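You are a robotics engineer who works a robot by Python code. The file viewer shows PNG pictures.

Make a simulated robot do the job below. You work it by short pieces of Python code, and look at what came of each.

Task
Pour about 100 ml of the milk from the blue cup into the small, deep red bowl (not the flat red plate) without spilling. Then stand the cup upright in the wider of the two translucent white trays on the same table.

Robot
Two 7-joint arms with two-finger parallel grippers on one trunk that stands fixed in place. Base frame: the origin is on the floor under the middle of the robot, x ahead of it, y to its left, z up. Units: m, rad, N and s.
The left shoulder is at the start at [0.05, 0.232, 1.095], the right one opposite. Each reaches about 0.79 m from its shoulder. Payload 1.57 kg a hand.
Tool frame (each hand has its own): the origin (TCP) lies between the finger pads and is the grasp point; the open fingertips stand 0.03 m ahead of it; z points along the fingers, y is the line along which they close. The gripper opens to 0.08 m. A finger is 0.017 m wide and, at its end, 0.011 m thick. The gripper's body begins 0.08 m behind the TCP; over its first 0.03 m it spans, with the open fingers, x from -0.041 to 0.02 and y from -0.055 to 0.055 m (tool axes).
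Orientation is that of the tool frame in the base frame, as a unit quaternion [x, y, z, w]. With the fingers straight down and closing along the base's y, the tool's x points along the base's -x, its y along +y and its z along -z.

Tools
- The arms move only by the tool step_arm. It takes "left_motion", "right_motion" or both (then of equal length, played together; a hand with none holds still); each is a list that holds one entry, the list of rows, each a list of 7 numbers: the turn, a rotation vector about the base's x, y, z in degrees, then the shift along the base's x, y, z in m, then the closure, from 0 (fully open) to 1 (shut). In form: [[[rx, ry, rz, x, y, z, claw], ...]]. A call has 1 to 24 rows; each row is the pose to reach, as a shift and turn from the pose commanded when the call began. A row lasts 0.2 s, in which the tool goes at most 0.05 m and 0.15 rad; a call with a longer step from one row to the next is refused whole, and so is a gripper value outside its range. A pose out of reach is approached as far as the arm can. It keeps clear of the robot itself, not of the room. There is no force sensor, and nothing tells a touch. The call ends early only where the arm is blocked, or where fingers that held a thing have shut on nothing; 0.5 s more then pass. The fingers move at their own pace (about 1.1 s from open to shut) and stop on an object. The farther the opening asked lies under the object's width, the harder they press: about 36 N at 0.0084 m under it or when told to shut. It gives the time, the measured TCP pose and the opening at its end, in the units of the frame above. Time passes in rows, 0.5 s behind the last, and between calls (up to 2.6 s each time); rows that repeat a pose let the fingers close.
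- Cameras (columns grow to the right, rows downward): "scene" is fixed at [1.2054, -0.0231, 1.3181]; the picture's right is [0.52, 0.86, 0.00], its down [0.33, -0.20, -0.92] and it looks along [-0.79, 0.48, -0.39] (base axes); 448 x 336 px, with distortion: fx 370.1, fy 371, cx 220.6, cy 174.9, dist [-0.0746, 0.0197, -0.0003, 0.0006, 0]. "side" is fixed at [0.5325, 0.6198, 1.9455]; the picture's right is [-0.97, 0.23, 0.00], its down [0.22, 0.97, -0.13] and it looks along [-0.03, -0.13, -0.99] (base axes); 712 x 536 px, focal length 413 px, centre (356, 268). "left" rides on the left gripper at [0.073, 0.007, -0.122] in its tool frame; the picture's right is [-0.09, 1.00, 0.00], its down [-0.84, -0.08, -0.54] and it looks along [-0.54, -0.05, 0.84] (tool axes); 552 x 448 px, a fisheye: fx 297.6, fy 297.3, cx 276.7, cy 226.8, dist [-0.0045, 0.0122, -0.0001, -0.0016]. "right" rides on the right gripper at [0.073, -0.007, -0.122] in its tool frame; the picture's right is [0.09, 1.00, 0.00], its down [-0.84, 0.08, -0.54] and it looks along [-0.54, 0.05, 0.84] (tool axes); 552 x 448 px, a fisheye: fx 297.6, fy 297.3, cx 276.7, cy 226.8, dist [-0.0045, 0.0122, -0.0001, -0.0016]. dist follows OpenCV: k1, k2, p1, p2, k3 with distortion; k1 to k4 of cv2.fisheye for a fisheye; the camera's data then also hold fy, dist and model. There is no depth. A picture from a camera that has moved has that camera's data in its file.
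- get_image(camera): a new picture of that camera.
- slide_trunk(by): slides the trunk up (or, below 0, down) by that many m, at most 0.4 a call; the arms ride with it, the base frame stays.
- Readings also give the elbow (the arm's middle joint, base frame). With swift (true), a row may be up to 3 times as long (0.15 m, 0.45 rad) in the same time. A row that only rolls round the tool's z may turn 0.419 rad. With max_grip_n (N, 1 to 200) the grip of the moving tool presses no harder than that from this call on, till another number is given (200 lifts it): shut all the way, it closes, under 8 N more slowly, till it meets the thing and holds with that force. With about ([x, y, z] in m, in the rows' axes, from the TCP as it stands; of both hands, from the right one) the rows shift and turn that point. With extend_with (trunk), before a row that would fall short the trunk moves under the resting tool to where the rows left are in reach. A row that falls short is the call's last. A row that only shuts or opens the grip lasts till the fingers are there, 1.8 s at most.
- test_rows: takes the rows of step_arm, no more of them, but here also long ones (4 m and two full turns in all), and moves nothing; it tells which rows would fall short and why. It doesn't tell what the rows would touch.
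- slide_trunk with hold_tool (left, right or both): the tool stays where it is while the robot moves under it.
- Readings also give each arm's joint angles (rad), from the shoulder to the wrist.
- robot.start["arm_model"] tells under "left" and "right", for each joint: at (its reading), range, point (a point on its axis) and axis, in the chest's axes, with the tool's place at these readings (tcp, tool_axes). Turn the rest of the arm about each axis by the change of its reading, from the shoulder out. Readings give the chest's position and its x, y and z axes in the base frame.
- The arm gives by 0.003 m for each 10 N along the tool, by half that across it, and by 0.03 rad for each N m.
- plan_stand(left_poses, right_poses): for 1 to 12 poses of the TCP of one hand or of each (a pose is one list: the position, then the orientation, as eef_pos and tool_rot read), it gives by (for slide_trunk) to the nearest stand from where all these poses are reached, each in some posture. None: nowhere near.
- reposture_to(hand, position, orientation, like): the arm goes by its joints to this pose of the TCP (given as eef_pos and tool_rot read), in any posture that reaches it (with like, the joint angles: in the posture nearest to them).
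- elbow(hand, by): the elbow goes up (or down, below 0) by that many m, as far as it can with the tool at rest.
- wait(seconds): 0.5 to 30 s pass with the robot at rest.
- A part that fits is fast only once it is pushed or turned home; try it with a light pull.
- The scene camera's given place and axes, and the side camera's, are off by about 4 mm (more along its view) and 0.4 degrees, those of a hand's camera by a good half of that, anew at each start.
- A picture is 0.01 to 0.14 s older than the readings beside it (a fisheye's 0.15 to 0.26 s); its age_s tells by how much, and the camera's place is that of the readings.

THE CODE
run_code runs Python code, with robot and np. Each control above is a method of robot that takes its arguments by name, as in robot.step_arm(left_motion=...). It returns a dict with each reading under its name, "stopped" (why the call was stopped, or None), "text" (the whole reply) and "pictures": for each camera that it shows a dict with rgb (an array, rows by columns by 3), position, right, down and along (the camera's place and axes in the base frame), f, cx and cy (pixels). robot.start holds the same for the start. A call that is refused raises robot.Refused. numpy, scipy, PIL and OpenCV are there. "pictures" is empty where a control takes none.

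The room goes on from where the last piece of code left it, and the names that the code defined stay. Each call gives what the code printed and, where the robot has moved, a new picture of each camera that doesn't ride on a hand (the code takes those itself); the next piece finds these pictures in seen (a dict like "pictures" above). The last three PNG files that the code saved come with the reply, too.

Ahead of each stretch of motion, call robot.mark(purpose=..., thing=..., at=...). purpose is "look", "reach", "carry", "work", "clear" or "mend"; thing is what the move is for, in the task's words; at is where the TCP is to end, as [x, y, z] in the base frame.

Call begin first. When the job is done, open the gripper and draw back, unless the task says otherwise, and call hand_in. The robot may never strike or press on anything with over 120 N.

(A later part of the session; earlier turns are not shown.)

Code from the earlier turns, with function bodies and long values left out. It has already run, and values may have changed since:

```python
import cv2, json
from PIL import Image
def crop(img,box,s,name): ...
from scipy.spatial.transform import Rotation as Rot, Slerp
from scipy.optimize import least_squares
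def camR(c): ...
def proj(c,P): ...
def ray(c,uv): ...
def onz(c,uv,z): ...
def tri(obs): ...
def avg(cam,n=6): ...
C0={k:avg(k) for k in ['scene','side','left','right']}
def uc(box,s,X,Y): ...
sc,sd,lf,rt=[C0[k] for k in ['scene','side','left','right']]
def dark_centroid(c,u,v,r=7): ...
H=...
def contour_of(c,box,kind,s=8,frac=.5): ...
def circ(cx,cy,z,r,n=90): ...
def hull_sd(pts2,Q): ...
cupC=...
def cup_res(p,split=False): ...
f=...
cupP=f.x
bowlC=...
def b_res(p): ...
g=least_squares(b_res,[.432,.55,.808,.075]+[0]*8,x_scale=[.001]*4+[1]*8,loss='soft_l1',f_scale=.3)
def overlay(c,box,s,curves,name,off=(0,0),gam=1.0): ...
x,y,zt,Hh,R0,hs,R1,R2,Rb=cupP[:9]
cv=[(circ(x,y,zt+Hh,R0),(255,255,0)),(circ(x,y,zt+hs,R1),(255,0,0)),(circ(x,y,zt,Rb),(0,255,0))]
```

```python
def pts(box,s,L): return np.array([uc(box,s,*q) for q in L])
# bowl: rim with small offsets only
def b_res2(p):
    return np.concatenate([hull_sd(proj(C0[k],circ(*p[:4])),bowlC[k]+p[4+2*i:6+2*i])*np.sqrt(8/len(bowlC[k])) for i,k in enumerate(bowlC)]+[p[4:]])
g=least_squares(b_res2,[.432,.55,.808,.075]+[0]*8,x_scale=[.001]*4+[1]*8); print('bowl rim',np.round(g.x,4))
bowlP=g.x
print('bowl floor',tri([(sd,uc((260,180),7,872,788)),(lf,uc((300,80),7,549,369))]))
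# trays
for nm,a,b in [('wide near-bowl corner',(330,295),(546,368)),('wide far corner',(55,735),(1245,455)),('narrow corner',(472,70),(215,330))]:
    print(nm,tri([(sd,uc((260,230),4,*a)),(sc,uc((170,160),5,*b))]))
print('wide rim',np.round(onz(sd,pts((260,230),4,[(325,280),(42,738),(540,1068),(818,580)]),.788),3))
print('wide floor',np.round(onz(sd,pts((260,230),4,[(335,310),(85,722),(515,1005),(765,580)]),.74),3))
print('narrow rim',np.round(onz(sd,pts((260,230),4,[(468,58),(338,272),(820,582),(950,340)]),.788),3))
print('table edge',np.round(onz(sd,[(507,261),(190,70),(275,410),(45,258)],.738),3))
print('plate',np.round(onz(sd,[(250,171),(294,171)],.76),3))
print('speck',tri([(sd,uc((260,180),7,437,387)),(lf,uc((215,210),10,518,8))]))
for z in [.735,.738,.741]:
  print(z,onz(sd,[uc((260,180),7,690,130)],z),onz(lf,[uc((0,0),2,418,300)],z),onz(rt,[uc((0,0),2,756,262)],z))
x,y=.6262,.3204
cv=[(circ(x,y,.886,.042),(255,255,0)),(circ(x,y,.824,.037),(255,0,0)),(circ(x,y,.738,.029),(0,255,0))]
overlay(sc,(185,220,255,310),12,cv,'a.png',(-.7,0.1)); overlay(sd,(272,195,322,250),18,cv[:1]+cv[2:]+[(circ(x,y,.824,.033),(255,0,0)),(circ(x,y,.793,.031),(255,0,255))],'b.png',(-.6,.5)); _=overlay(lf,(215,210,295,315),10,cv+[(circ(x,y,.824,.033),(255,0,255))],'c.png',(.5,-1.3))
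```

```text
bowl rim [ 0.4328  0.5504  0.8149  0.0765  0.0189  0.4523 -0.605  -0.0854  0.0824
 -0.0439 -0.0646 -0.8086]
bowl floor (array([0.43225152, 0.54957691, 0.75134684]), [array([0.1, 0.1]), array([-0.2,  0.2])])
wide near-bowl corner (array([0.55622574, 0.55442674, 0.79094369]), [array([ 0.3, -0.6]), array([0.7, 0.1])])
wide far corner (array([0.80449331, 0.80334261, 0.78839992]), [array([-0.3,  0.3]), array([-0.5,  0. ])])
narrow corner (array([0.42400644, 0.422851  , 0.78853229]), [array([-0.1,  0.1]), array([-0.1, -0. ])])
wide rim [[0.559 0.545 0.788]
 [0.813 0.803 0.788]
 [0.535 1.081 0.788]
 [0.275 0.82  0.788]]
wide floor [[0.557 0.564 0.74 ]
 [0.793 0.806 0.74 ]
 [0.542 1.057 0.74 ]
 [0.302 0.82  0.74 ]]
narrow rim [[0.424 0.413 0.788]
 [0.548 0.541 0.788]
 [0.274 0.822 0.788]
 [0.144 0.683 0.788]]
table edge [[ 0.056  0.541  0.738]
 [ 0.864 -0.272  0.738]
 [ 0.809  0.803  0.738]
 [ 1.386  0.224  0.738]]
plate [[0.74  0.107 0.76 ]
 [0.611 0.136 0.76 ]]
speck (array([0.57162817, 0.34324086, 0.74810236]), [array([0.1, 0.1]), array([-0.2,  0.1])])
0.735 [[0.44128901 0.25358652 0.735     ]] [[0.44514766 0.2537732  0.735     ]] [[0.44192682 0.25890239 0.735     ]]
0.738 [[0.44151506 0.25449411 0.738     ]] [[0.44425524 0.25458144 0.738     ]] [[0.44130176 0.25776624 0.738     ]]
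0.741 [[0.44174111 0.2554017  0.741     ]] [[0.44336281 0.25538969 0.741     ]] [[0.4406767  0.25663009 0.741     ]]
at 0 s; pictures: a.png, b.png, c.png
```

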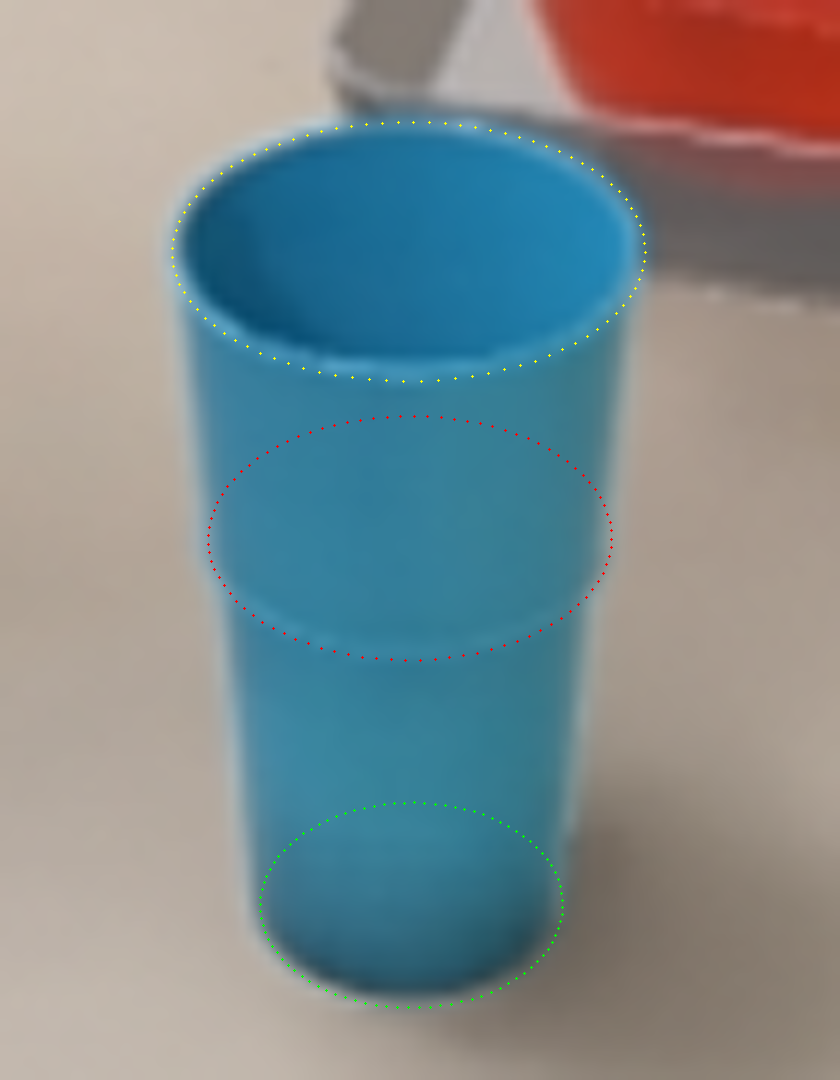

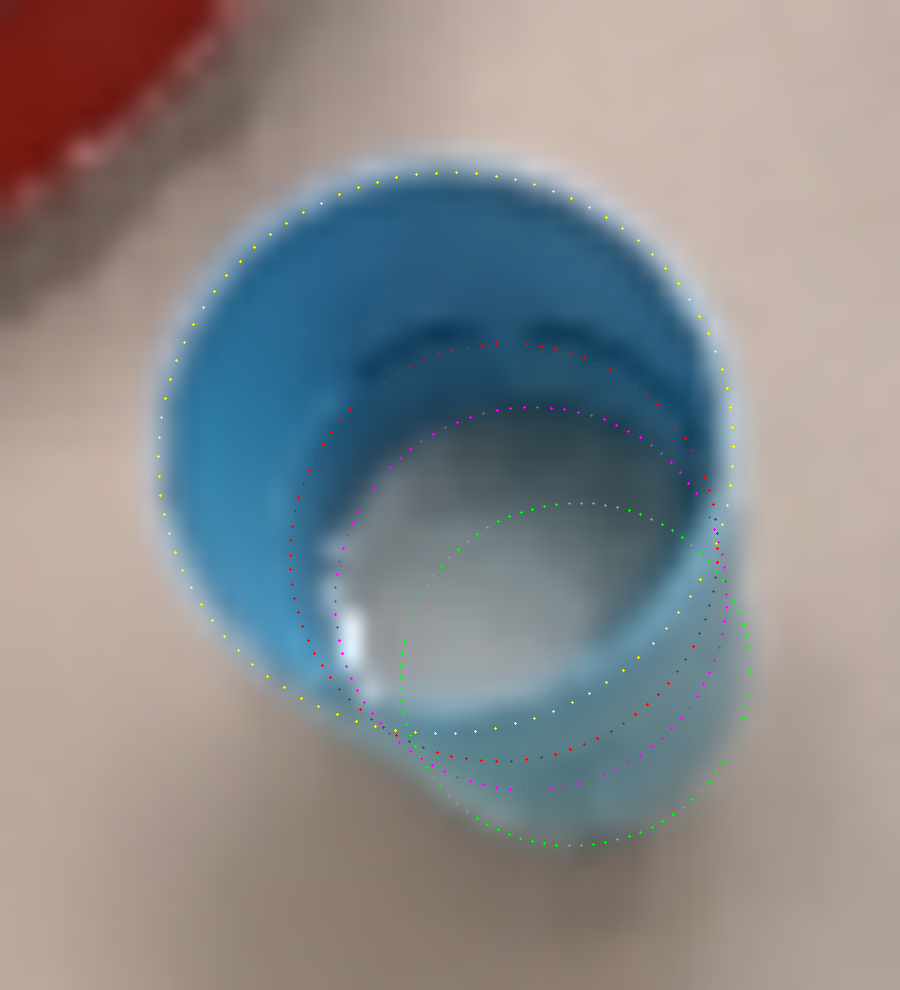

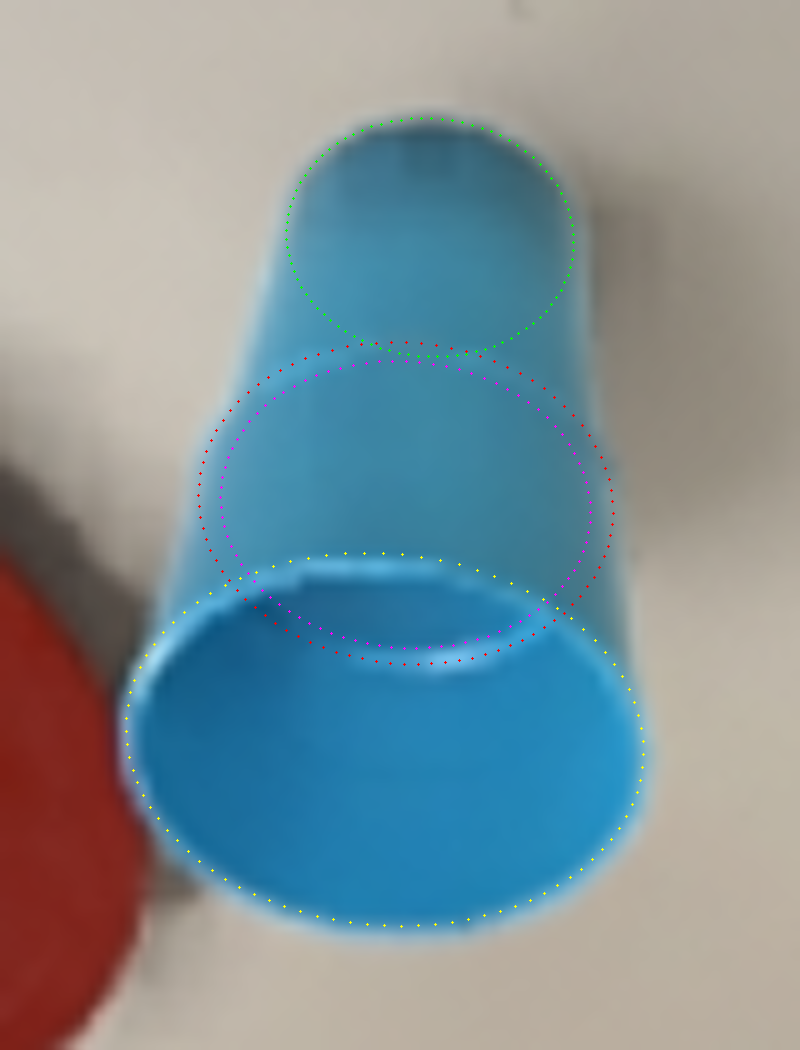

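```python
AM=robot.start['arm_model']['left']
q0=np.array(AM['at']); RNG=np.array(AM['range']); PT=np.array(AM['point']); AX=np.array(AM['axis']); AX/=np.linalg.norm(AX,axis=1,keepdims=True)
def fk(q,cz=1.0948):
    R=np.eye(3); t=np.array([0,0,cz]); J=[];A=[]
    for i in range(7):
        J.append(R@PT[i]+t); A.append(R@AX[i])
        Ri=cv2.Rodrigues(AX[i]*(q[i]-q0[i]))[0]
        t=t+R@(PT[i]-Ri@PT[i]); R=R@Ri
    return R@np.array(AM['tcp'])+t, R@np.array(AM['tool_axes']).T, np.array(J),np.array(A)
def ik(p,R,q,cz=1.0948,it=60,center=0.0):
    q=np.array(q,float)
    for k in range(it):
        pp,RR,J,A=fk(q,cz)
        e=np.r_[p-pp,0.3*Rot.from_matrix(R@RR.T).as_rotvec()]
        if np.linalg.norm(e)<1e-4 and k>3: break
        Jm=np.vstack([np.cross(A,pp-J).T,0.3*A.T])
        Ji=Jm.T@np.linalg.inv(Jm@Jm.T+1e-4*np.eye(6))
        dq=Ji@e
        if center and k<3:
            u=(q-RNG.mean(1))/(np.ptp(RNG,axis=1)/2); dq+=(np.eye(7)-Ji@Jm)@(-center*u**3)
        dq*=min(1,.3/np.abs(dq).max())
        q=np.clip(q+dq,RNG[:,0],RNG[:,1])
    return q,np.linalg.norm(e)
def Rg(head,pitch,roll=0):
    h,p=np.radians([head,pitch])
    z=np.array([np.cos(h)*np.cos(p),np.sin(h)*np.cos(p),-np.sin(p)])
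    x=np.array([np.cos(h)*np.sin(p),np.sin(h)*np.sin(p),np.cos(p)])
    return np.stack([x,np.cross(z,x),z],1)@Rot.from_euler('z',roll,degrees=True).as_matrix()
def quat(R): return Rot.from_matrix(R).as_quat()
pC=np.array(robot.start['left_eef_pos']); RC=Rot.from_quat(robot.start['left_tool_rot']).as_matrix()
def rows_of(poses,p0=None,R0=None):
    p0=pC if p0 is None else p0; R0=RC if R0 is None else R0
    return [[[float(v) for v in np.r_[np.degrees(Rot.from_matrix(R@R0.T).as_rotvec()),p-p0,g]] for p,R,g in poses]]
cup=np.array([.626,.321,.740]); bowl=np.array([.4325,.550,.813])
for pitch in [15,25,30]:
  for hg,hp,ht,place in [(8,25,50,(.56,.74)),(0,35,40,(.60,.72))]:
    G=cup+[0,0,.068]; Rgr=Rg(hg,pitch); a_t=Rgr.T@[0,0,1]
    Rp=Rg(hp,pitch,-93); a=Rp@a_t
    dn=np.array([0,0,-1])+a*a[2]; dn/=np.linalg.norm(dn)
    Pp=bowl+[0,0,.03]-a*.08-dn*.042
    Pt=np.r_[place,.81]
    L=[list(np.r_[G,quat(Rgr)]),list(np.r_[Pp,quat(Rp)]),list(np.r_[Pt,quat(Rg(ht,pitch))])]
    print(pitch,hg,np.round(a,2),np.round(Pp,3),robot.plan_stand(left_poses=L)['text'])
```

```text
15 8 [-0.65  0.76  0.02] [0.485 0.488 0.884] by: -0.2
15 0 [-0.77  0.64  0.02] [0.495 0.498 0.884] by: -0.2
25 8 [-0.75  0.65  0.14] [0.497 0.494 0.874] by: -0.2
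25 0 [-0.85  0.51  0.14] [0.505 0.506 0.874] by: -0.2
30 8 [-0.78  0.59  0.21] [0.502 0.497 0.867] by: -0.1
30 0 [-0.87  0.45  0.21] [0.51  0.51  0.867] by: None
at 0 s; pictures: scene, side
```

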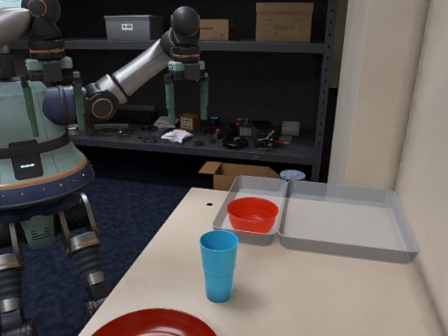

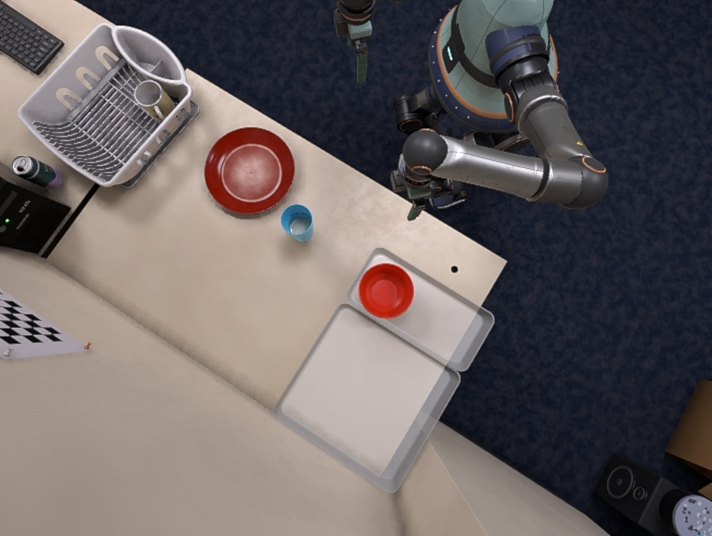

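```python
np.set_printoptions(precision=3,suppress=True,linewidth=160)
def sols(p,R,cz,n=60):
    rs=np.random.RandomState(0); out=[]
    for i in range(n):
        q,e=ik(p,R,rs.uniform(RNG[:,0],RNG[:,1]),cz)
        if e<1e-3: out.append(q)
    return out
def pour_pose(hp,pitch,roll,lip,hl=.08):
    a_t=Rg(0,pitch).T@[0,0,1]; Rp=Rg(hp,pitch,roll); a=Rp@a_t
    dn=np.array([0,0,-1])+a*a[2]; dn/=np.linalg.norm(dn)
    return lip-a*hl-dn*.042,Rp
pitch=25
for cz in [1.0948,0.98]:
  for nm,(p,R) in dict(grasp=(cup+[0,0,.068],Rg(8,pitch)),pour=pour_pose(25,pitch,-93,bowl+[0,0,.03]),place=(np.array([.55,.71,.81]),Rg(45,pitch))).items():
    S=[q for q in sols(p,R,cz)]
    S.sort(key=lambda q:-np.minimum(q-RNG[:,0],RNG[:,1]-q).min())
    print(cz,nm,len(S))
    for q in S[:5]: print('   ',q,'elbow',fk(q,cz)[2][3])
for sgn in [1,-1]:
    poses=[]
    for s in np.linspace(0,1,13)[1:]:
        poses.append((pC+(np.array([.53,.308,.855])-pC)*s,Rg(8*s,90-65*s,sgn*180*(1-s)),0))
    poses.append((cup+[0,0,.068],Rg(8,25),0))
    r=robot.test_rows(left_motion=rows_of(poses)); print(sgn,r['text'],r.keys())
    q=q0
    for p,R,_ in poses:
        q,e=ik(p,R,q,center=.1); print('  ',q,round(e,4))
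```

```text
1.0948 grasp 25
    [ 0.928  0.895 -1.327  1.562 -0.042 -0.776 -1.631] elbow [0.212 0.45  0.979]
    [ 0.908  0.892 -1.297  1.562 -0.041 -0.776 -1.65 ] elbow [0.211 0.449 0.976]
    [ 0.75   0.85  -1.061  1.562 -0.036 -0.771 -1.813] elbow [0.199 0.442 0.95 ]
    [ 0.886  0.888 -1.265  1.562 -0.041 -0.775 -1.671] elbow [0.209 0.449 0.973]
    [ 0.625  0.79  -0.862  1.562 -0.03  -0.768 -1.967] elbow [0.188 0.431 0.926]
1.0948 pour 24
    [ 1.348  1.497 -1.809  1.966  0.027 -0.86   0.239] elbow [0.089 0.524 1.081]
    [ 0.749  1.494 -1.18   1.966  0.037 -0.862  0.179] elbow [0.084 0.524 1.07 ]
    [ 0.659  1.49  -1.085  1.966  0.039 -0.862  0.168] elbow [0.083 0.524 1.068]
    [ 0.338  1.468 -0.74   1.966  0.048 -0.864  0.118] elbow [0.078 0.524 1.058]
    [-0.046  1.357 -0.273  1.967  0.075 -0.871 -0.049] elbow [0.066 0.519 1.026]
1.0948 place 25
    [ 1.014  1.136 -1.455  0.908  0.151 -0.477 -1.427] elbow [0.172 0.491 1.022]
    [ 0.746  1.09  -0.949  0.908  0.133 -0.495 -1.704] elbow [0.161 0.486 0.992]
    [ 0.6    1.017 -0.607  0.908  0.111 -0.508 -1.923] elbow [0.157 0.477 0.968]
    [ 0.554  0.974 -0.464  0.907  0.099 -0.514 -2.027] elbow [0.156 0.471 0.957]
    [ 0.53   0.944 -0.376  0.907  0.091 -0.517 -2.096] elbow [0.156 0.466 0.95 ]
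0.98 grasp 27
    [ 1.01   0.97  -1.108  1.754  0.279 -0.948 -1.972] elbow [0.208 0.465 0.891]
    [ 1.515  1.006 -1.774  1.754  0.294 -0.866 -1.622] elbow [0.224 0.471 0.966]
    [ 0.835  0.9   -0.859  1.754  0.262 -0.982 -2.123] elbow [0.203 0.453 0.859]
    [ 1.321  1.015 -1.522  1.754  0.292 -0.896 -1.754] elbow [0.217 0.472 0.938]
    [ 0.961  0.954 -1.04   1.754  0.275 -0.957 -2.011] elbow [0.207 0.462 0.883]
0.98 pour 29
    [ 0.414  0.301  0.509  2.074  0.152 -1.445 -1.563] elbow [0.178 0.329 0.732]
    [ 0.568  0.071  0.654  2.074  0.024 -1.47  -1.847] elbow [0.221 0.265 0.742]
    [ 0.213  0.701  0.33   2.074  0.327 -1.337 -1.119] elbow [0.115 0.427 0.768]
    [ 0.147  0.852  0.277  2.074  0.377 -1.281 -0.961] elbow [0.097 0.457 0.795]
    [ 0.153  0.839  0.282  2.074  0.373 -1.286 -0.975] elbow [0.098 0.455 0.792]
0.98 place 34
    [ 1.099  1.295 -1.22   1.15   0.46  -0.661 -1.916] elbow [0.141 0.51  0.942]
    [ 0.649  1.159 -0.475  1.151  0.37  -0.746 -2.21 ] elbow [0.141 0.498 0.89 ]
    [ 0.636  1.148 -0.444  1.151  0.364 -0.75  -2.227] elbow [0.141 0.497 0.887]
    [ 0.634  1.146 -0.439  1.151  0.363 -0.751 -2.23 ] elbow [0.141 0.497 0.887]
    [ 0.608  1.121 -0.372  1.151  0.348 -0.761 -2.269] elbow [0.142 0.494 0.88 ]
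1 left hand would fall short: row 8, 9, 10, 11, 12, 13 (row 8: joint 1, 7 at its end (1 is at the shoulder); short by 0.012 m and 0.14 rad; another posture of the arm reaches the last pose; with extend_with the robot looks for a place from which the rows are in reach) dict_keys(['stopped', 'text', 'left hand would fall short', 'pictures'])
   [-0.195  2.129  0.501  1.761  2.123 -1.613  0.696] 0.0
   [-0.173  2.103  0.447  1.851  2.052 -1.469  1.015] 0.0
   [-0.163  2.081  0.394  1.936  1.961 -1.326  1.348] 0.0
   [-0.168  2.065  0.342  2.016  1.846 -1.181  1.699] 0.0
   [-0.195  2.059  0.294  2.086  1.698 -1.039  2.079] 0.0
   [-0.256  2.057  0.268  2.145  1.501 -0.915  2.502] 0.0
   [-0.376  2.029  0.302  2.188  1.239 -0.854  2.963] 0.0
   [-1.152  1.784  1.149  2.213  0.932 -1.085  3.002] 0.0695
   [-1.152  1.838  1.171  2.241  0.679 -1.118  3.002] 0.2227
   [-1.152  1.927  1.288  2.295  0.497 -1.36   3.002] 0.3746
   [-1.152  2.047  1.506  2.395  0.414 -1.802  3.002] 0.5103
   [-1.152  2.31   0.451  2.094 -2.862  1.087  2.317] 0.1069
   [-1.152  2.566  0.307  1.621 -2.862  0.851  2.734] 0.1609
-1 left hand would fall short: row 13 (row 13: joint 1, 2 at its end (1 is at the shoulder); short by 0.064 m and 0.0 rad; another posture of the arm reaches the last pose; with extend_with the robot looks for a place from which the rows are in reach) dict_keys(['stopped', 'text', 'left hand would fall short', 'pictures'])
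   [-0.238  2.091  0.576  1.761  2.089 -1.652  0.195] 0.0
   [-0.253  2.035  0.579  1.851  1.992 -1.541  0.003] 0.0
   [-0.271  1.988  0.566  1.936  1.883 -1.427 -0.185] 0.0
   [-0.295  1.951  0.54   2.016  1.758 -1.307 -0.364] 0.0
   [-0.326  1.931  0.5    2.086  1.613 -1.182 -0.526] 0.0
   [-0.37   1.931  0.45   2.144  1.44  -1.052 -0.656] 0.0
   [-0.436  1.96   0.397  2.187  1.224 -0.924 -0.735] 0.0
   [-0.536  2.014  0.361  2.211  0.949 -0.827 -0.742] 0.0
   [-0.675  2.078  0.359  2.212  0.633 -0.799 -0.703] 0.0
   [-0.835  2.152  0.376  2.189  0.337 -0.845 -0.677] 0.0
   [-0.989  2.251  0.384  2.139  0.104 -0.941 -0.687] 0.0
   [-1.131  2.37   0.379  2.063 -0.049 -1.065 -0.744] 0.0
   [-1.152  2.566  0.333  1.601 -0.053 -0.834 -0.483] 0.1098
at 0 s; pictures: scene, side
```

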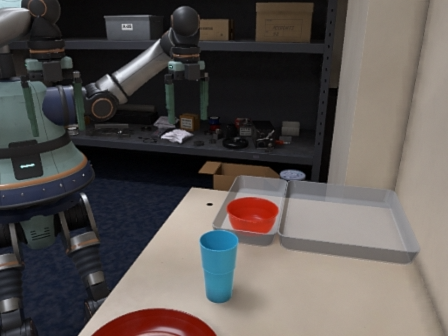

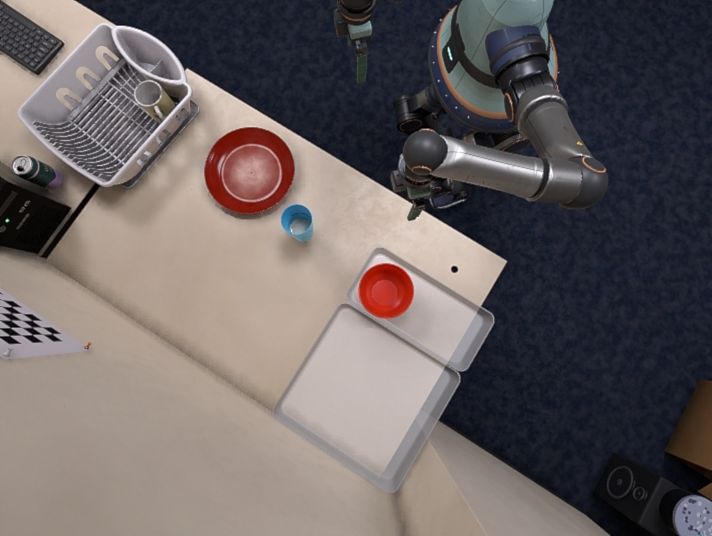

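```python
HG=10
u=np.array([np.cos(np.radians(HG)),np.sin(np.radians(HG)),0])
W1=cup-u*.105; W1[2]=.955; RW1=Rg(HG,38)
for seed in [[1.2,1.1,-1.4,1.7,0,-1.1,-1.7],[0.8,1.1,-1.0,1.7,0.2,-1.1,-1.9],[0.6,1.0,-.6,1.7,0.3,-1.1,-2.0]]:
    qW,e=ik(W1,RW1,seed); print('goal',qW,e,fk(qW)[2][3])
    for s in np.linspace(0,1,9):
        p,R,J,_=fk(q0+(qW-q0)*s); print('  ',p,'z',R[:,2],'wrist',J[5],'elbow',J[3])
    q=qW
    for nm,(p,R) in dict(pre=(cup+[0,0,.085]-u*.07,Rg(HG,pitch)),grasp=(cup+[0,0,.068],Rg(HG,pitch)),up=(np.array([.52,.47,.9]),Rg(25,pitch)),pour=pour_pose(25,pitch,-93,bowl+[0,0,.03]),up2=(np.array([.52,.5,.9]),Rg(25,pitch)),place=(np.array([.55,.71,.81]),Rg(45,pitch))).items():
        q,e=ik(p,R,q); print('    ',nm,q,round(e,4),fk(q)[2][3])
```

```text
goal [ 1.323  1.169 -1.325  2.143  0.656 -1.275 -1.903] 1.9337975823703913e-06 [0.18  0.496 1.067]
   [0.368 0.382 1.113] z [ 0.  0. -1.] wrist [0.368 0.382 1.323] elbow [0.104 0.472 1.258]
   [0.361 0.446 1.084] z [ 0.077  0.074 -0.994] wrist [0.345 0.431 1.292] elbow [0.073 0.493 1.231]
   [0.357 0.49  1.045] z [ 0.131  0.133 -0.982] wrist [0.33  0.462 1.251] elbow [0.054 0.509 1.196]
   [0.364 0.51  1.002] z [ 0.184  0.179 -0.967] wrist [0.325 0.472 1.205] elbow [0.048 0.521 1.158]
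   [0.384 0.506 0.963] z [ 0.254  0.214 -0.943] wrist [0.331 0.461 1.161] elbow [0.056 0.526 1.121]
   [0.417 0.48  0.936] z [ 0.353  0.238 -0.905] wrist [0.343 0.43  1.126] elbow [0.076 0.526 1.09 ]
   [0.457 0.435 0.926] z [ 0.483  0.241 -0.842] wrist [0.355 0.384 1.103] elbow [0.107 0.521 1.07 ]
   [0.495 0.374 0.933] z [ 0.631  0.211 -0.746] wrist [0.362 0.33  1.09 ] elbow [0.143 0.51  1.061]
   [0.523 0.303 0.955] z [ 0.776  0.137 -0.616] wrist [0.36  0.274 1.084] elbow [0.18  0.496 1.067]
     pre [ 0.974  1.045 -1.47   1.898 -0.088 -1.008 -1.489] 0.0 [0.188 0.477 1.004]
     grasp [ 1.024  0.89  -1.463  1.562 -0.042 -0.825 -1.532] 0.0 [0.223 0.449 0.992]
     up [ 1.069  1.425 -1.397  1.973  0.153 -0.952 -1.545] 0.0 [0.106 0.521 1.068]
     pour [ 0.884  1.497 -1.322  1.966  0.035 -0.861  0.193] 0.0 [0.085 0.524 1.073]
     up2 [ 1.042  1.468 -1.371  1.91   0.168 -0.847 -1.563] 0.0 [0.095 0.523 1.073]
     place [ 0.992  1.135 -1.417  0.907  0.15  -0.478 -1.447] 0.0 [0.171 0.491 1.02 ]
goal [ 0.973  1.096 -0.912  2.143  0.604 -1.375 -2.044] 1.271046487974776e-06 [0.18  0.487 1.021]
   [0.368 0.382 1.113] z [ 0.  0. -1.] wrist [0.368 0.382 1.323] elbow [0.104 0.472 1.258]
   [0.364 0.441 1.082] z [ 0.072  0.072 -0.995] wrist [0.349 0.426 1.291] elbow [0.078 0.494 1.228]
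   [0.362 0.482 1.044] z [ 0.125  0.133 -0.983] wrist [0.336 0.454 1.251] elbow [0.062 0.511 1.192]
   [0.369 0.502 1.003] z [ 0.179  0.183 -0.967] wrist [0.332 0.464 1.206] elbow [0.057 0.521 1.153]
   [0.388 0.501 0.966] z [ 0.25   0.222 -0.942] wrist [0.336 0.454 1.164] elbow [0.064 0.526 1.114]
   [0.418 0.479 0.939] z [ 0.348  0.247 -0.904] wrist [0.345 0.427 1.129] elbow [0.081 0.525 1.078]
   [0.455 0.437 0.926] z [ 0.477  0.248 -0.843] wrist [0.355 0.385 1.104] elbow [0.108 0.518 1.05 ]
   [0.493 0.377 0.932] z [ 0.626  0.215 -0.749] wrist [0.361 0.332 1.089] elbow [0.142 0.505 1.03 ]
   [0.523 0.303 0.955] z [ 0.776  0.137 -0.616] wrist [0.36  0.274 1.084] elbow [0.18  0.487 1.021]
     pre [ 0.638  0.987 -1.044  1.898 -0.096 -0.991 -1.716] 0.0 [0.163 0.468 0.959]
     grasp [ 0.748  0.832 -1.056  1.562 -0.051 -0.816 -1.798] 0.0 [0.201 0.438 0.947]
     up [ 0.631  1.393 -0.911  1.973  0.158 -0.964 -1.64 ] 0.0 [0.1   0.519 1.047]
     pour [ 0.351  1.469 -0.754  1.966  0.047 -0.863  0.121] 0.0 [0.079 0.524 1.059]
     up2 [ 0.587  1.442 -0.877  1.91   0.179 -0.857 -1.641] 0.0 [0.09  0.522 1.058]
     place [ 0.72   1.081 -0.895  0.907  0.13  -0.497 -1.737] 0.0 [0.16  0.485 0.989]
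goal [ 0.758  0.984 -0.636  2.143  0.542 -1.462 -2.18 ] 1.5789324325193262e-06 [0.181 0.471 0.98 ]
   [0.368 0.382 1.113] z [ 0.  0. -1.] wrist [0.368 0.382 1.323] elbow [0.104 0.472 1.258]
   [0.365 0.439 1.081] z [ 0.069  0.066 -0.995] wrist [0.351 0.425 1.29 ] elbow [0.081 0.496 1.224]
   [0.365 0.478 1.041] z [ 0.123  0.124 -0.985] wrist [0.339 0.452 1.248] elbow [0.067 0.513 1.185]
   [0.373 0.497 1.   ] z [ 0.179  0.172 -0.969] wrist [0.335 0.461 1.204] elbow [0.063 0.523 1.142]
   [0.391 0.496 0.963] z [ 0.251  0.21  -0.945] wrist [0.338 0.452 1.162] elbow [0.07  0.527 1.099]
   [0.419 0.475 0.936] z [ 0.35   0.234 -0.907] wrist [0.346 0.425 1.126] elbow [0.086 0.523 1.059]
   [0.455 0.434 0.923] z [ 0.477  0.236 -0.847] wrist [0.355 0.384 1.101] elbow [0.111 0.512 1.024]
   [0.492 0.376 0.929] z [ 0.625  0.206 -0.753] wrist [0.361 0.332 1.087] elbow [0.144 0.495 0.998]
   [0.523 0.303 0.955] z [ 0.776  0.137 -0.616] wrist [0.36  0.274 1.084] elbow [0.181 0.471 0.98 ]
     pre [ 0.419  0.881 -0.742  1.898 -0.1   -0.974 -1.922] 0.0 [0.144 0.451 0.92 ]
     grasp [ 0.579  0.741 -0.779  1.562 -0.056 -0.808 -2.011] 0.0 [0.186 0.421 0.913]
     up [ 0.308  1.312 -0.521  1.973  0.163 -0.982 -1.771] 0.0 [0.092 0.514 1.019]
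     pour [-0.148  1.097  0.009  1.967  0.124 -0.899 -0.397] 0.0001 [0.05  0.494 0.959]
     up2 [ 0.272  1.382 -0.508  1.91   0.192 -0.872 -1.745] 0.0 [0.084 0.52  1.037]
     place [ 0.586  1.005 -0.566  0.907  0.108 -0.51  -1.952] 0.0 [0.156 0.475 0.965]
at 0 s; pictures: none, as the robot has not moved
```

```python
W1=cup-u*.10; W1[2]=.965; RW1=Rg(HG,36)
qW,e=ik(W1,RW1,[1.2,1.1,-1.4,1.7,0,-1.1,-1.7]); print(qW,e)
robot.mark(purpose='reach',thing='blue cup',at=[float(v) for v in cup+[0,0,.068]])
r=robot.reposture_to(hand='left',position=W1.tolist(),orientation=quat(RW1).tolist(),like=qW.tolist())
print(r['text'])
pC=W1.copy(); RC=RW1.copy(); r1=r
L1=avg('left',8); print({a:b for a,b in L1.items() if a not in('rgb','f32')})
crop(L1['rgb'],(0,0,552,448),2,'a.png')
```

```text
[ 1.331  1.167 -1.319  2.141  0.634 -1.269 -1.901] 1.363905670296142e-06
time: 3.6
left_eef_pos: [0.5282, 0.3027, 0.9655]
left_tool_rot: [0.887, 0.078, 0.453, -0.041]
left_opening: 0.0802
left_joint angles: [1.304, 1.162, -1.288, 2.142, 0.625, -1.279, -1.909]
left_elbow: [0.1819, 0.4968, 1.0654]
right_eef_pos: [0.4055, 0.0657, 1.1394]
right_tool_rot: [0.001, 1.0, 0.001, 0.0]
right_opening: 0.08
right_joint angles: [2.042, -0.129, -1.304, 0.995, -1.262, 1.976, -1.888]
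right_elbow: [0.3061, -0.174, 1.2316]
trunk travel left (down, up): [-0.263, 0.179]
chest position: [-0.0002, 0.0007, 1.0948]
chest axes: [[1.0, 0.0, -0.0001], [0.0, 1.0, 0.0], [0.0001, 0.0, 1.0]]
{'position': array([0.474, 0.287, 1.095]), 'right': array([ 0.121, -0.99 , -0.077]), 'down': array([-0.928, -0.085, -0.362]), 'along': array([ 0.352,  0.115, -0.929]), 'f': 297.6, 'cx': 276.7, 'cy': 226.8, 'fy': 297.3, 'dist': array([-0.004,  0.012, -0.   , -0.002]), 'model': 'fisheye', 'age_s': 0.228, 'sd': np.float64(3.8964392213945525)}
at 4 s; pictures: scene, side, a.png
```

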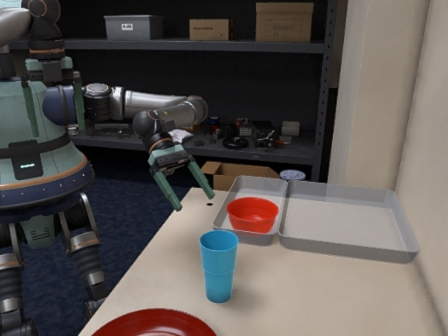

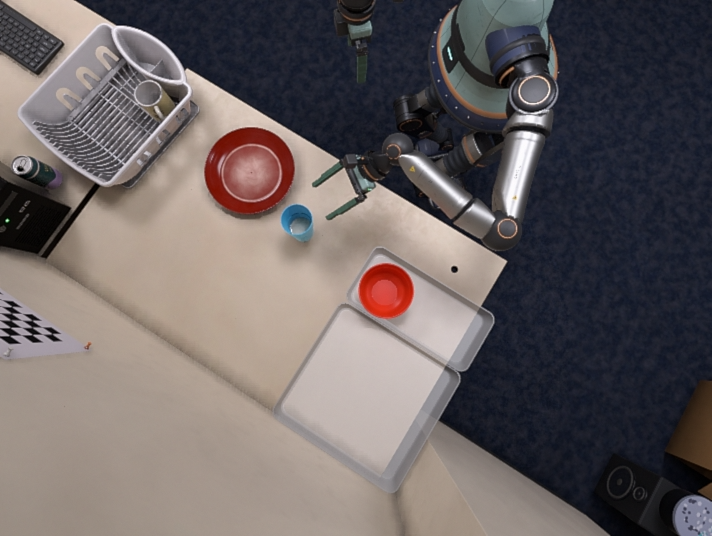

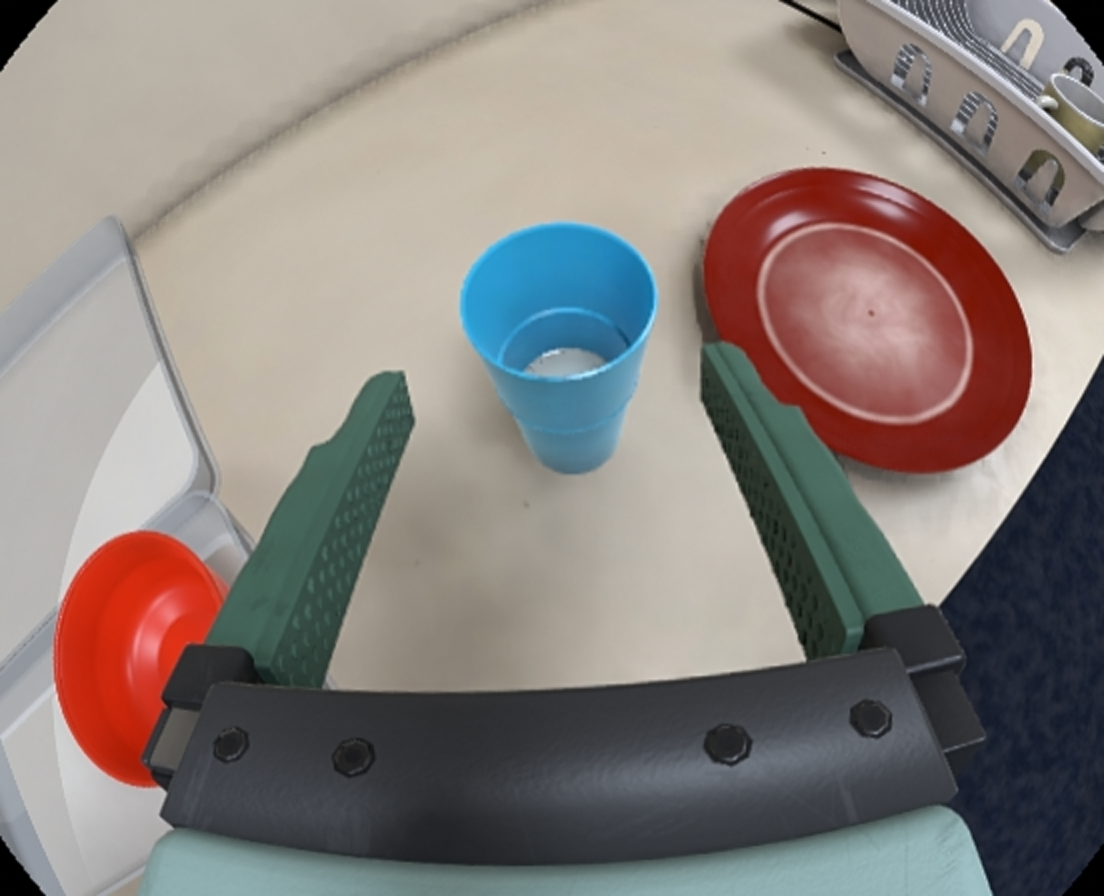

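```python
x,y=.6262,.3204
cv=[(circ(x,y,.888,.0425),(255,255,0)),(circ(x,y,.826,.037),(255,0,0)),(circ(x,y,.740,.029),(0,255,0)),(circ(x,y,.797,.031),(255,0,255))]
B1=(222,104,338,244)
crop(L1['rgb'],B1,9,'a.png')
_=overlay(L1,B1,9,cv,'b.png')
crop(L1['rgb'],(15,255,125,400),8,'c.png')
```

```text
at 4 s; pictures: a.png, b.png, c.png
```

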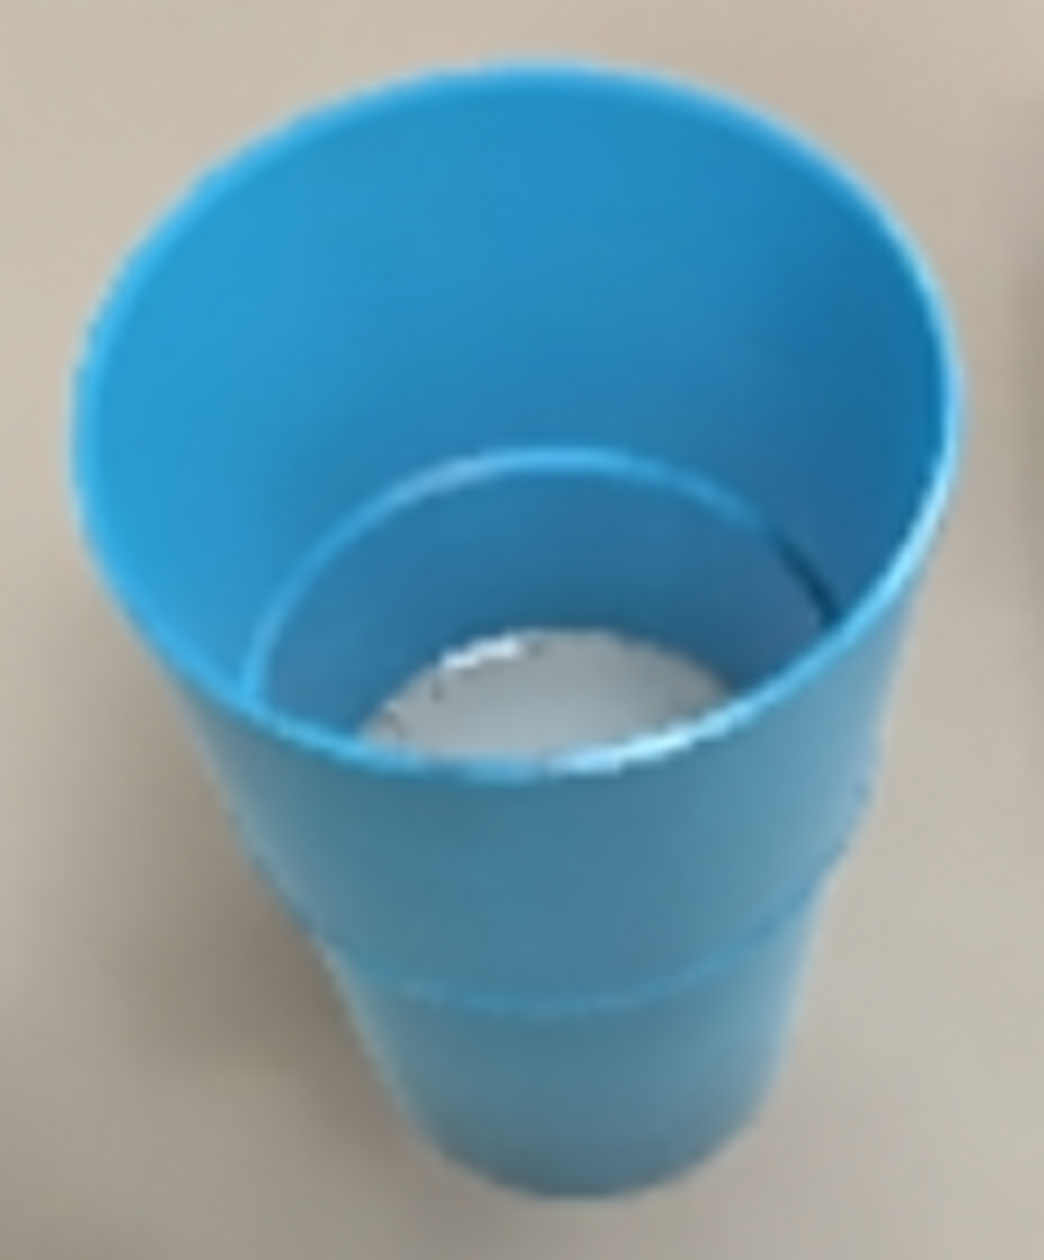

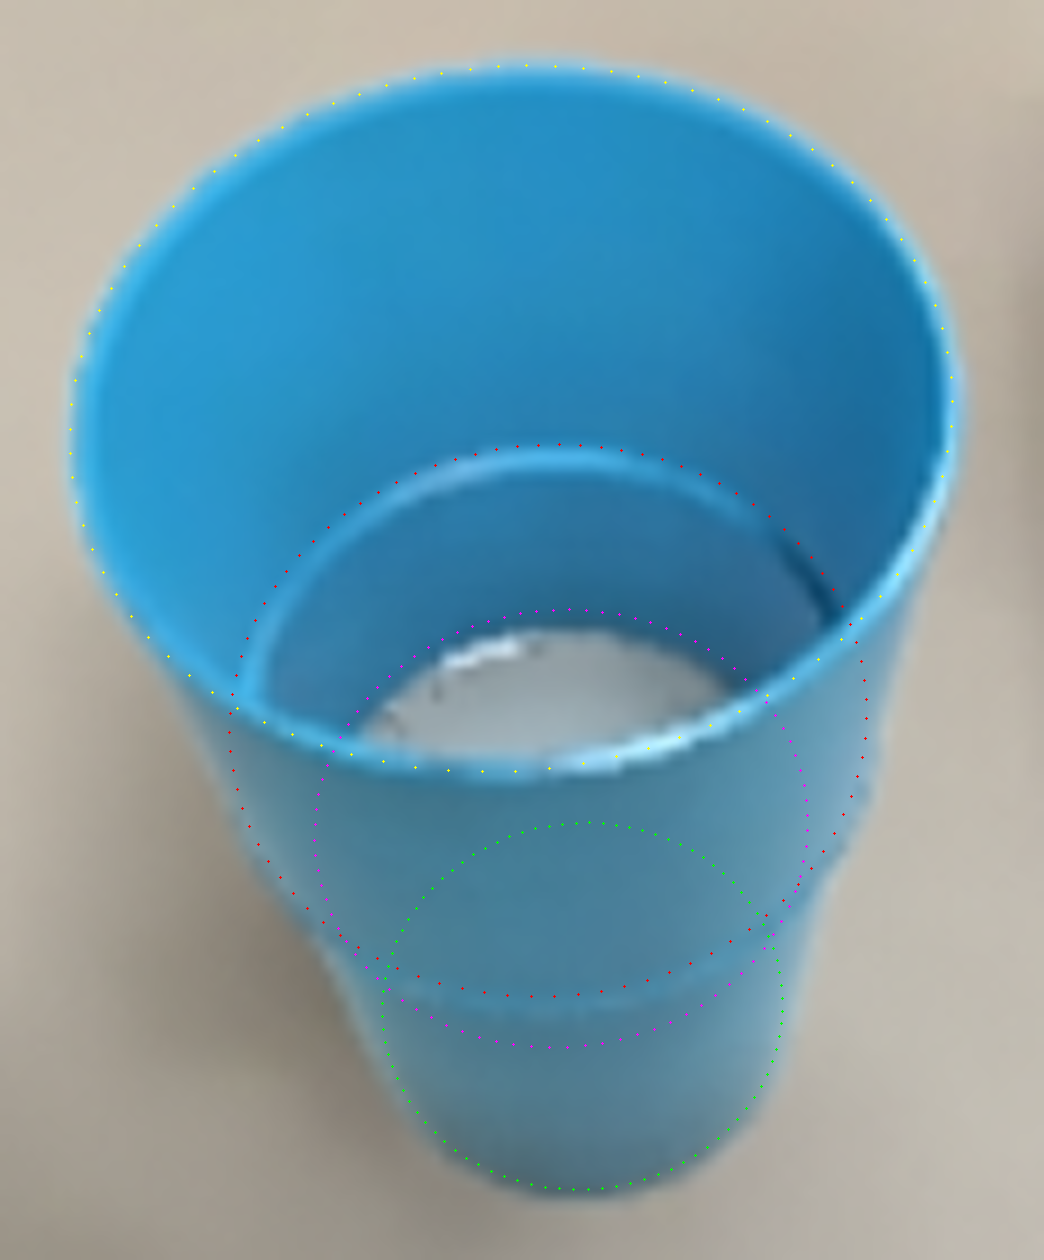

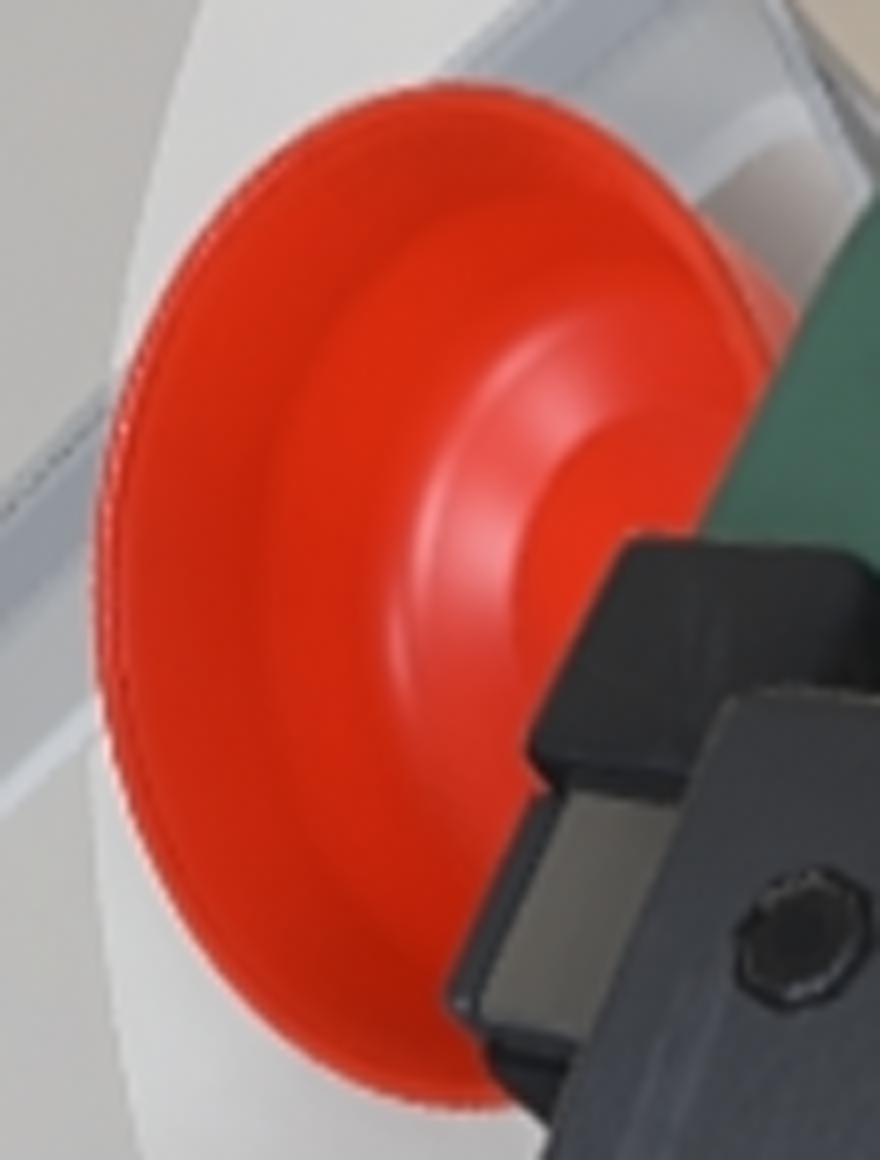

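```python
E=dict(rim=[(540,62),(300,117),(150,228),(72,420),(800,127),(910,240),(960,390),(510,783),(700,745)],
 rimin=[(540,84),(96,420),(938,400),(500,760),(880,582)],
 stepo=[(560,445),(400,487),(290,580),(245,680),(700,475),(800,548)],
 stepi=[(560,472),(400,512),(305,598),(265,690),(700,500),(815,610)],
 stepx=[(550,1012),(430,992),(700,972),(800,895),(262,875),(850,835)],
 base=[(580,1198),(450,1160),(700,1160),(500,1186),(640,1190)],
 milk=[(570,628),(470,640),(420,673),(365,725),(660,643),(720,683)])
def res_c(p):
    x,y,z0,R0,zs,Ro,Ri,Rx=p
    f=lambda k,z,r: hull_sd(proj(L1,circ(x,y,z,r,180)),pts(B1,9,E[k]))
    return np.r_[f('rim',z0,R0),f('stepo',zs+.001,Ro),f('stepi',zs,Ri),f('stepx',zs,Rx),(z0-.888)*2000]
f=least_squares(res_c,[x,y,.888,.0425,.826,.036,.033,.038],x_scale=.001); print(f.x*1000,f.fun.std())
x,y=f.x[:2]
for k,zs in [('rimin',[.888]),('base',[.739,.741]),('milk',[.79,.793,.796,.80,.805])]:
    for z in zs:
        rr=np.linalg.norm(onz(L1,pts(B1,9,E[k]),z)[:,:2]-[x,y],axis=1); print(k,z,rr*1000,rr.mean())
# silhouettes: closest approach to axis
def sil(c,uv,x,y):
    d=ray(c,uv); o=c['position']; t=((np.array([x,y])-o[:2])*d[:,:2]).sum(1)/(d[:,:2]**2).sum(1); P=o+d*t[:,None]
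    return np.c_[P[:,2],np.linalg.norm(P[:,:2]-[x,y],axis=1)]*1000
print(sil(L1,pts(B1,9,[(340,980),(380,1065),(812,930),(790,1030)]),x,y))
print(sil(sc,pts((185,220),12,[(224,620),(588,620),(236,760),(575,760),(250,900),(562,900),(185,330),(631,330),(202,550),(607,550)]),x,y))
# bowl rings
bx,by=bowl[:2]
rings={'floor':[(lf,pts((300,80),7,[(405,370),(693,360),(555,225),(545,514)])),(L1,pts((15,255),8,[(513,600),(550,470),(640,410)])),(sd,pts((260,180),7,[(782,790),(961,790),(872,698),(872,877)]))],
'knee':[(lf,pts((300,80),7,[(768,350),(590,583),(700,520)])),(L1,pts((15,255),8,[(420,560),(450,440),(540,340)]))],
'upper':[(lf,pts((300,80),7,[(862,400),(790,610),(620,690),(600,148),(340,450)])),(L1,pts((15,255),8,[(268,560),(340,300),(520,195),(350,900)]))],
'rim':[(lf,pts((300,80),7,[(955,410),(650,100),(306,460),(620,770)])),(L1,pts((15,255),8,[(92,580),(460,80),(470,1110),(200,235),(220,990)]))]}
for k,ob in rings.items():
    f=least_squares(lambda p: np.r_[np.concatenate([hull_sd(proj(c,circ(*p,180)),Q) for c,Q in ob]),(p[:2]-bowl[:2])*2000],[bx,by,.77,.05],x_scale=.001)
    print(k,f.x*1000,f.fun.std())
```

```text
[625.878 319.923 888.     43.212 826.164  36.034  33.411  38.202] 0.28055809241356405
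rimin 0.888 [40.108 40.311 40.728 41.002 41.074] 0.04064451234881409
base 0.739 [29.585 30.397 29.134 30.107 29.556] 0.029755801947826
base 0.741 [30.286 30.848 29.746 30.701 30.253] 0.03036692202229031
milk 0.79 [32.778 33.867 32.796 32.438 32.549 31.16 ] 0.03259807893029764
milk 0.793 [30.936 32.066 31.159 31.128 30.892 29.82 ] 0.03100009977935385
milk 0.796 [29.095 30.271 29.543 29.863 29.254 28.525] 0.029425354924711395
milk 0.8 [26.643 27.89  27.428 28.26  27.106 26.881] 0.027368002935951236
milk 0.805 [23.583 24.938 24.863 26.413 24.495 24.983] 0.024878927342438243
[[772.569  32.637]
 [740.371  30.904]
 [770.338  31.988]
 [734.639  29.858]]
[[805.992  32.319]
 [805.764  35.112]
 [773.56   30.713]
 [773.305  33.134]
 [739.948  28.677]
 [739.697  31.092]
 [870.004  38.033]
 [869.843  41.893]
 [822.034  36.036]
 [821.752  38.369]]
floor [432.369 549.943 752.946  37.025] 0.36300761936206083
knee [432.403 550.038 760.978  53.948] 0.4132681645110397
upper [432.799 550.073 794.958  64.331] 1.3114070972369105
rim [431.872 549.969 820.594  76.833] 0.7021253027419682
at 4 s; pictures: none, as the robot has not moved
```

```python
def cup_vol(tilt,hb=.004,dr=0,Hh=.148,head=0):
    h=np.linspace(hb,Hh,600); rr=np.interp(h,[0,.0855,.0875,.148],[.0279,.0332,.036,.0407])+dr
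    t=np.radians(tilt); lev=Hh*np.cos(t)-(.0407+dr)*np.sin(t)+head
    d=np.clip((h*np.cos(t)-lev)/np.sin(t)/rr,-1,1)
    return np.trapezoid(rr**2*(np.arccos(d)-d*np.sqrt(1-d*d)),h)*1e6
def up_vol(hm,hb=.004,dr=0):
    h=np.linspace(hb,hm,300); rr=np.interp(h,[0,.0855,.0875,.148],[.0279,.0332,.036,.0407])+dr
    return np.trapezoid(np.pi*rr**2,h)*1e6
for hb,dr in [(.002,0),(.004,0),(.008,0),(.004,-.001)]:
    print(hb,dr,'V0',round(up_vol(.0533-dr*2,hb,dr)),{t:round(cup_vol(t,hb,dr)) for t in [62,64,66,67,68,70,72,74,76,77,78,79,80,82]})
cup=np.array([.6260,.3200,.740]); PITCH=28; HGR=.059
G=cup+[0,0,HGR]
def bez(Ps,n,ease=True,a=.25):
    Ps=np.array(Ps); t=np.linspace(0,1,400); from math import comb
    k=len(Ps)-1; B=sum(comb(k,i)*((1-t)**(k-i)*t**i)[:,None]*Ps[i] for i in range(k+1))
    L=np.r_[0,np.cumsum(np.linalg.norm(np.diff(B,axis=0),axis=1))]
    s=np.linspace(0,1,n+1)[1:]
    if ease: s=s*s*(3-2*s)
    return np.stack([np.interp(s*L[-1],L,B[:,j]) for j in range(3)],1),s
Z=np.array([0,0,1.])
P,s=bez([W1,G-u*.10+Z*.06,G-u*.085+Z*.003,G],14)
app=[(p,Rg(HG,36+(PITCH-36)*min(1,si/.6)),0) for p,si in zip(P,s)]
fing=np.array([[xx,yy,zz] for zz in np.linspace(-.08,.03,23) for xx in [-.011,.011] for yy in [-.04,.04]]+[[.02,0,-.08],[.073,0,-.105],[.055,0,-.11]])
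def clear_cup(p,R,c=cup):
    Q=fing@R.T+p-c; rr=np.interp(Q[:,2],[0,.083,.085,.148,.149],[.03,.035,.038,.0432,-1])
    return (np.hypot(Q[:,0],Q[:,1])-rr).min()
print([round(clear_cup(p,R)*1000,1) for p,R,_ in app])
PL=np.array([.468,.785,.743+HGR]); HT=47
test=app[1::2]+[(G+[-.02,.02,.08],Rg(HG,PITCH),0),(np.array([.51,.47,.89]),Rg(20,PITCH,-30),0),(*pour_pose(20,PITCH,-60,bowl+[0,0,.04],.089),0),(*pour_pose(20,PITCH,-95,bowl+[0,0,.03],.089),0),(np.array([.5,.5,.92]),Rg(22,PITCH,-30),0),(np.array([.49,.6,.92]),Rg(32,PITCH),0),(PL+Z*.1,Rg(HT,PITCH),0),(PL,Rg(HT,PITCH),0)]
print(robot.test_rows(left_motion=rows_of(test))['text'])
q=np.array(r1['left_joint angles'])
for p,R,_ in test: q,e=ik(p,R,q); print(q,round(e,4))
```

```text
0.002 0 V0 141 {62: 221, 64: 200, 66: 177, 67: 164, 68: 152, 70: 128, 72: 104, 74: 82, 76: 61, 77: 51, 78: 41, 79: 33, 80: 25, 82: 11}
0.004 0 V0 137 {62: 217, 64: 195, 66: 172, 67: 160, 68: 148, 70: 124, 72: 101, 74: 79, 76: 59, 77: 49, 78: 40, 79: 32, 80: 24, 82: 10}
0.008 0 V0 126 {62: 206, 64: 185, 66: 162, 67: 151, 68: 139, 70: 117, 72: 95, 74: 74, 76: 55, 77: 46, 78: 37, 79: 29, 80: 22, 82: 10}
0.004 -0.001 V0 133 {62: 209, 64: 189, 66: 167, 67: 156, 68: 144, 70: 121, 72: 99, 74: 77, 76: 58, 77: 48, 78: 39, 79: 31, 80: 23, 82: 10}
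[np.float64(1079.3), np.float64(1079.3), np.float64(1079.0), np.float64(1078.2), np.float64(44.8), np.float64(31.7), np.float64(28.2), np.float64(21.5), np.float64(15.2), np.float64(7.8), np.float64(6.4), np.float64(6.0), np.float64(5.8), np.float64(5.7)]
every row is in reach
[ 1.272  1.167 -1.305  2.144  0.574 -1.251 -1.879] 0.0
[ 1.19   1.164 -1.35   2.137  0.424 -1.192 -1.796] 0.0
[ 1.083  1.134 -1.403  2.08   0.217 -1.117 -1.68 ] 0.0
[ 0.991  1.065 -1.438  1.944  0.025 -1.031 -1.569] 0.0
[ 0.981  0.975 -1.445  1.753 -0.002 -0.928 -1.558] 0.0
[ 1.005  0.905 -1.445  1.601  0.023 -0.847 -1.585] 0.0
[ 1.019  0.878 -1.445  1.541  0.038 -0.816 -1.6  ] 0.0
[ 1.155  1.052 -1.427  1.767  0.245 -0.896 -1.747] 0.0
[ 0.96   1.485 -1.302  1.98   0.216 -0.819 -1.101] 0.0
[ 0.806  1.469 -1.349  1.956 -0.049 -0.791 -0.332] 0.0
[ 0.847  1.507 -1.258  1.947  0.135 -0.751  0.108] 0.0
[ 0.955  1.573 -1.224  1.986  0.339 -0.789 -1.187] 0.0001
[ 0.943  1.613 -1.22   1.769  0.405 -0.701 -1.724] 0.0
[ 0.952  1.462 -1.21   1.079  0.677 -0.452 -2.027] 0.0
[ 0.766  1.277 -1.22   0.846  0.298 -0.283 -1.593] 0.0
at 4 s; pictures: scene, side
```

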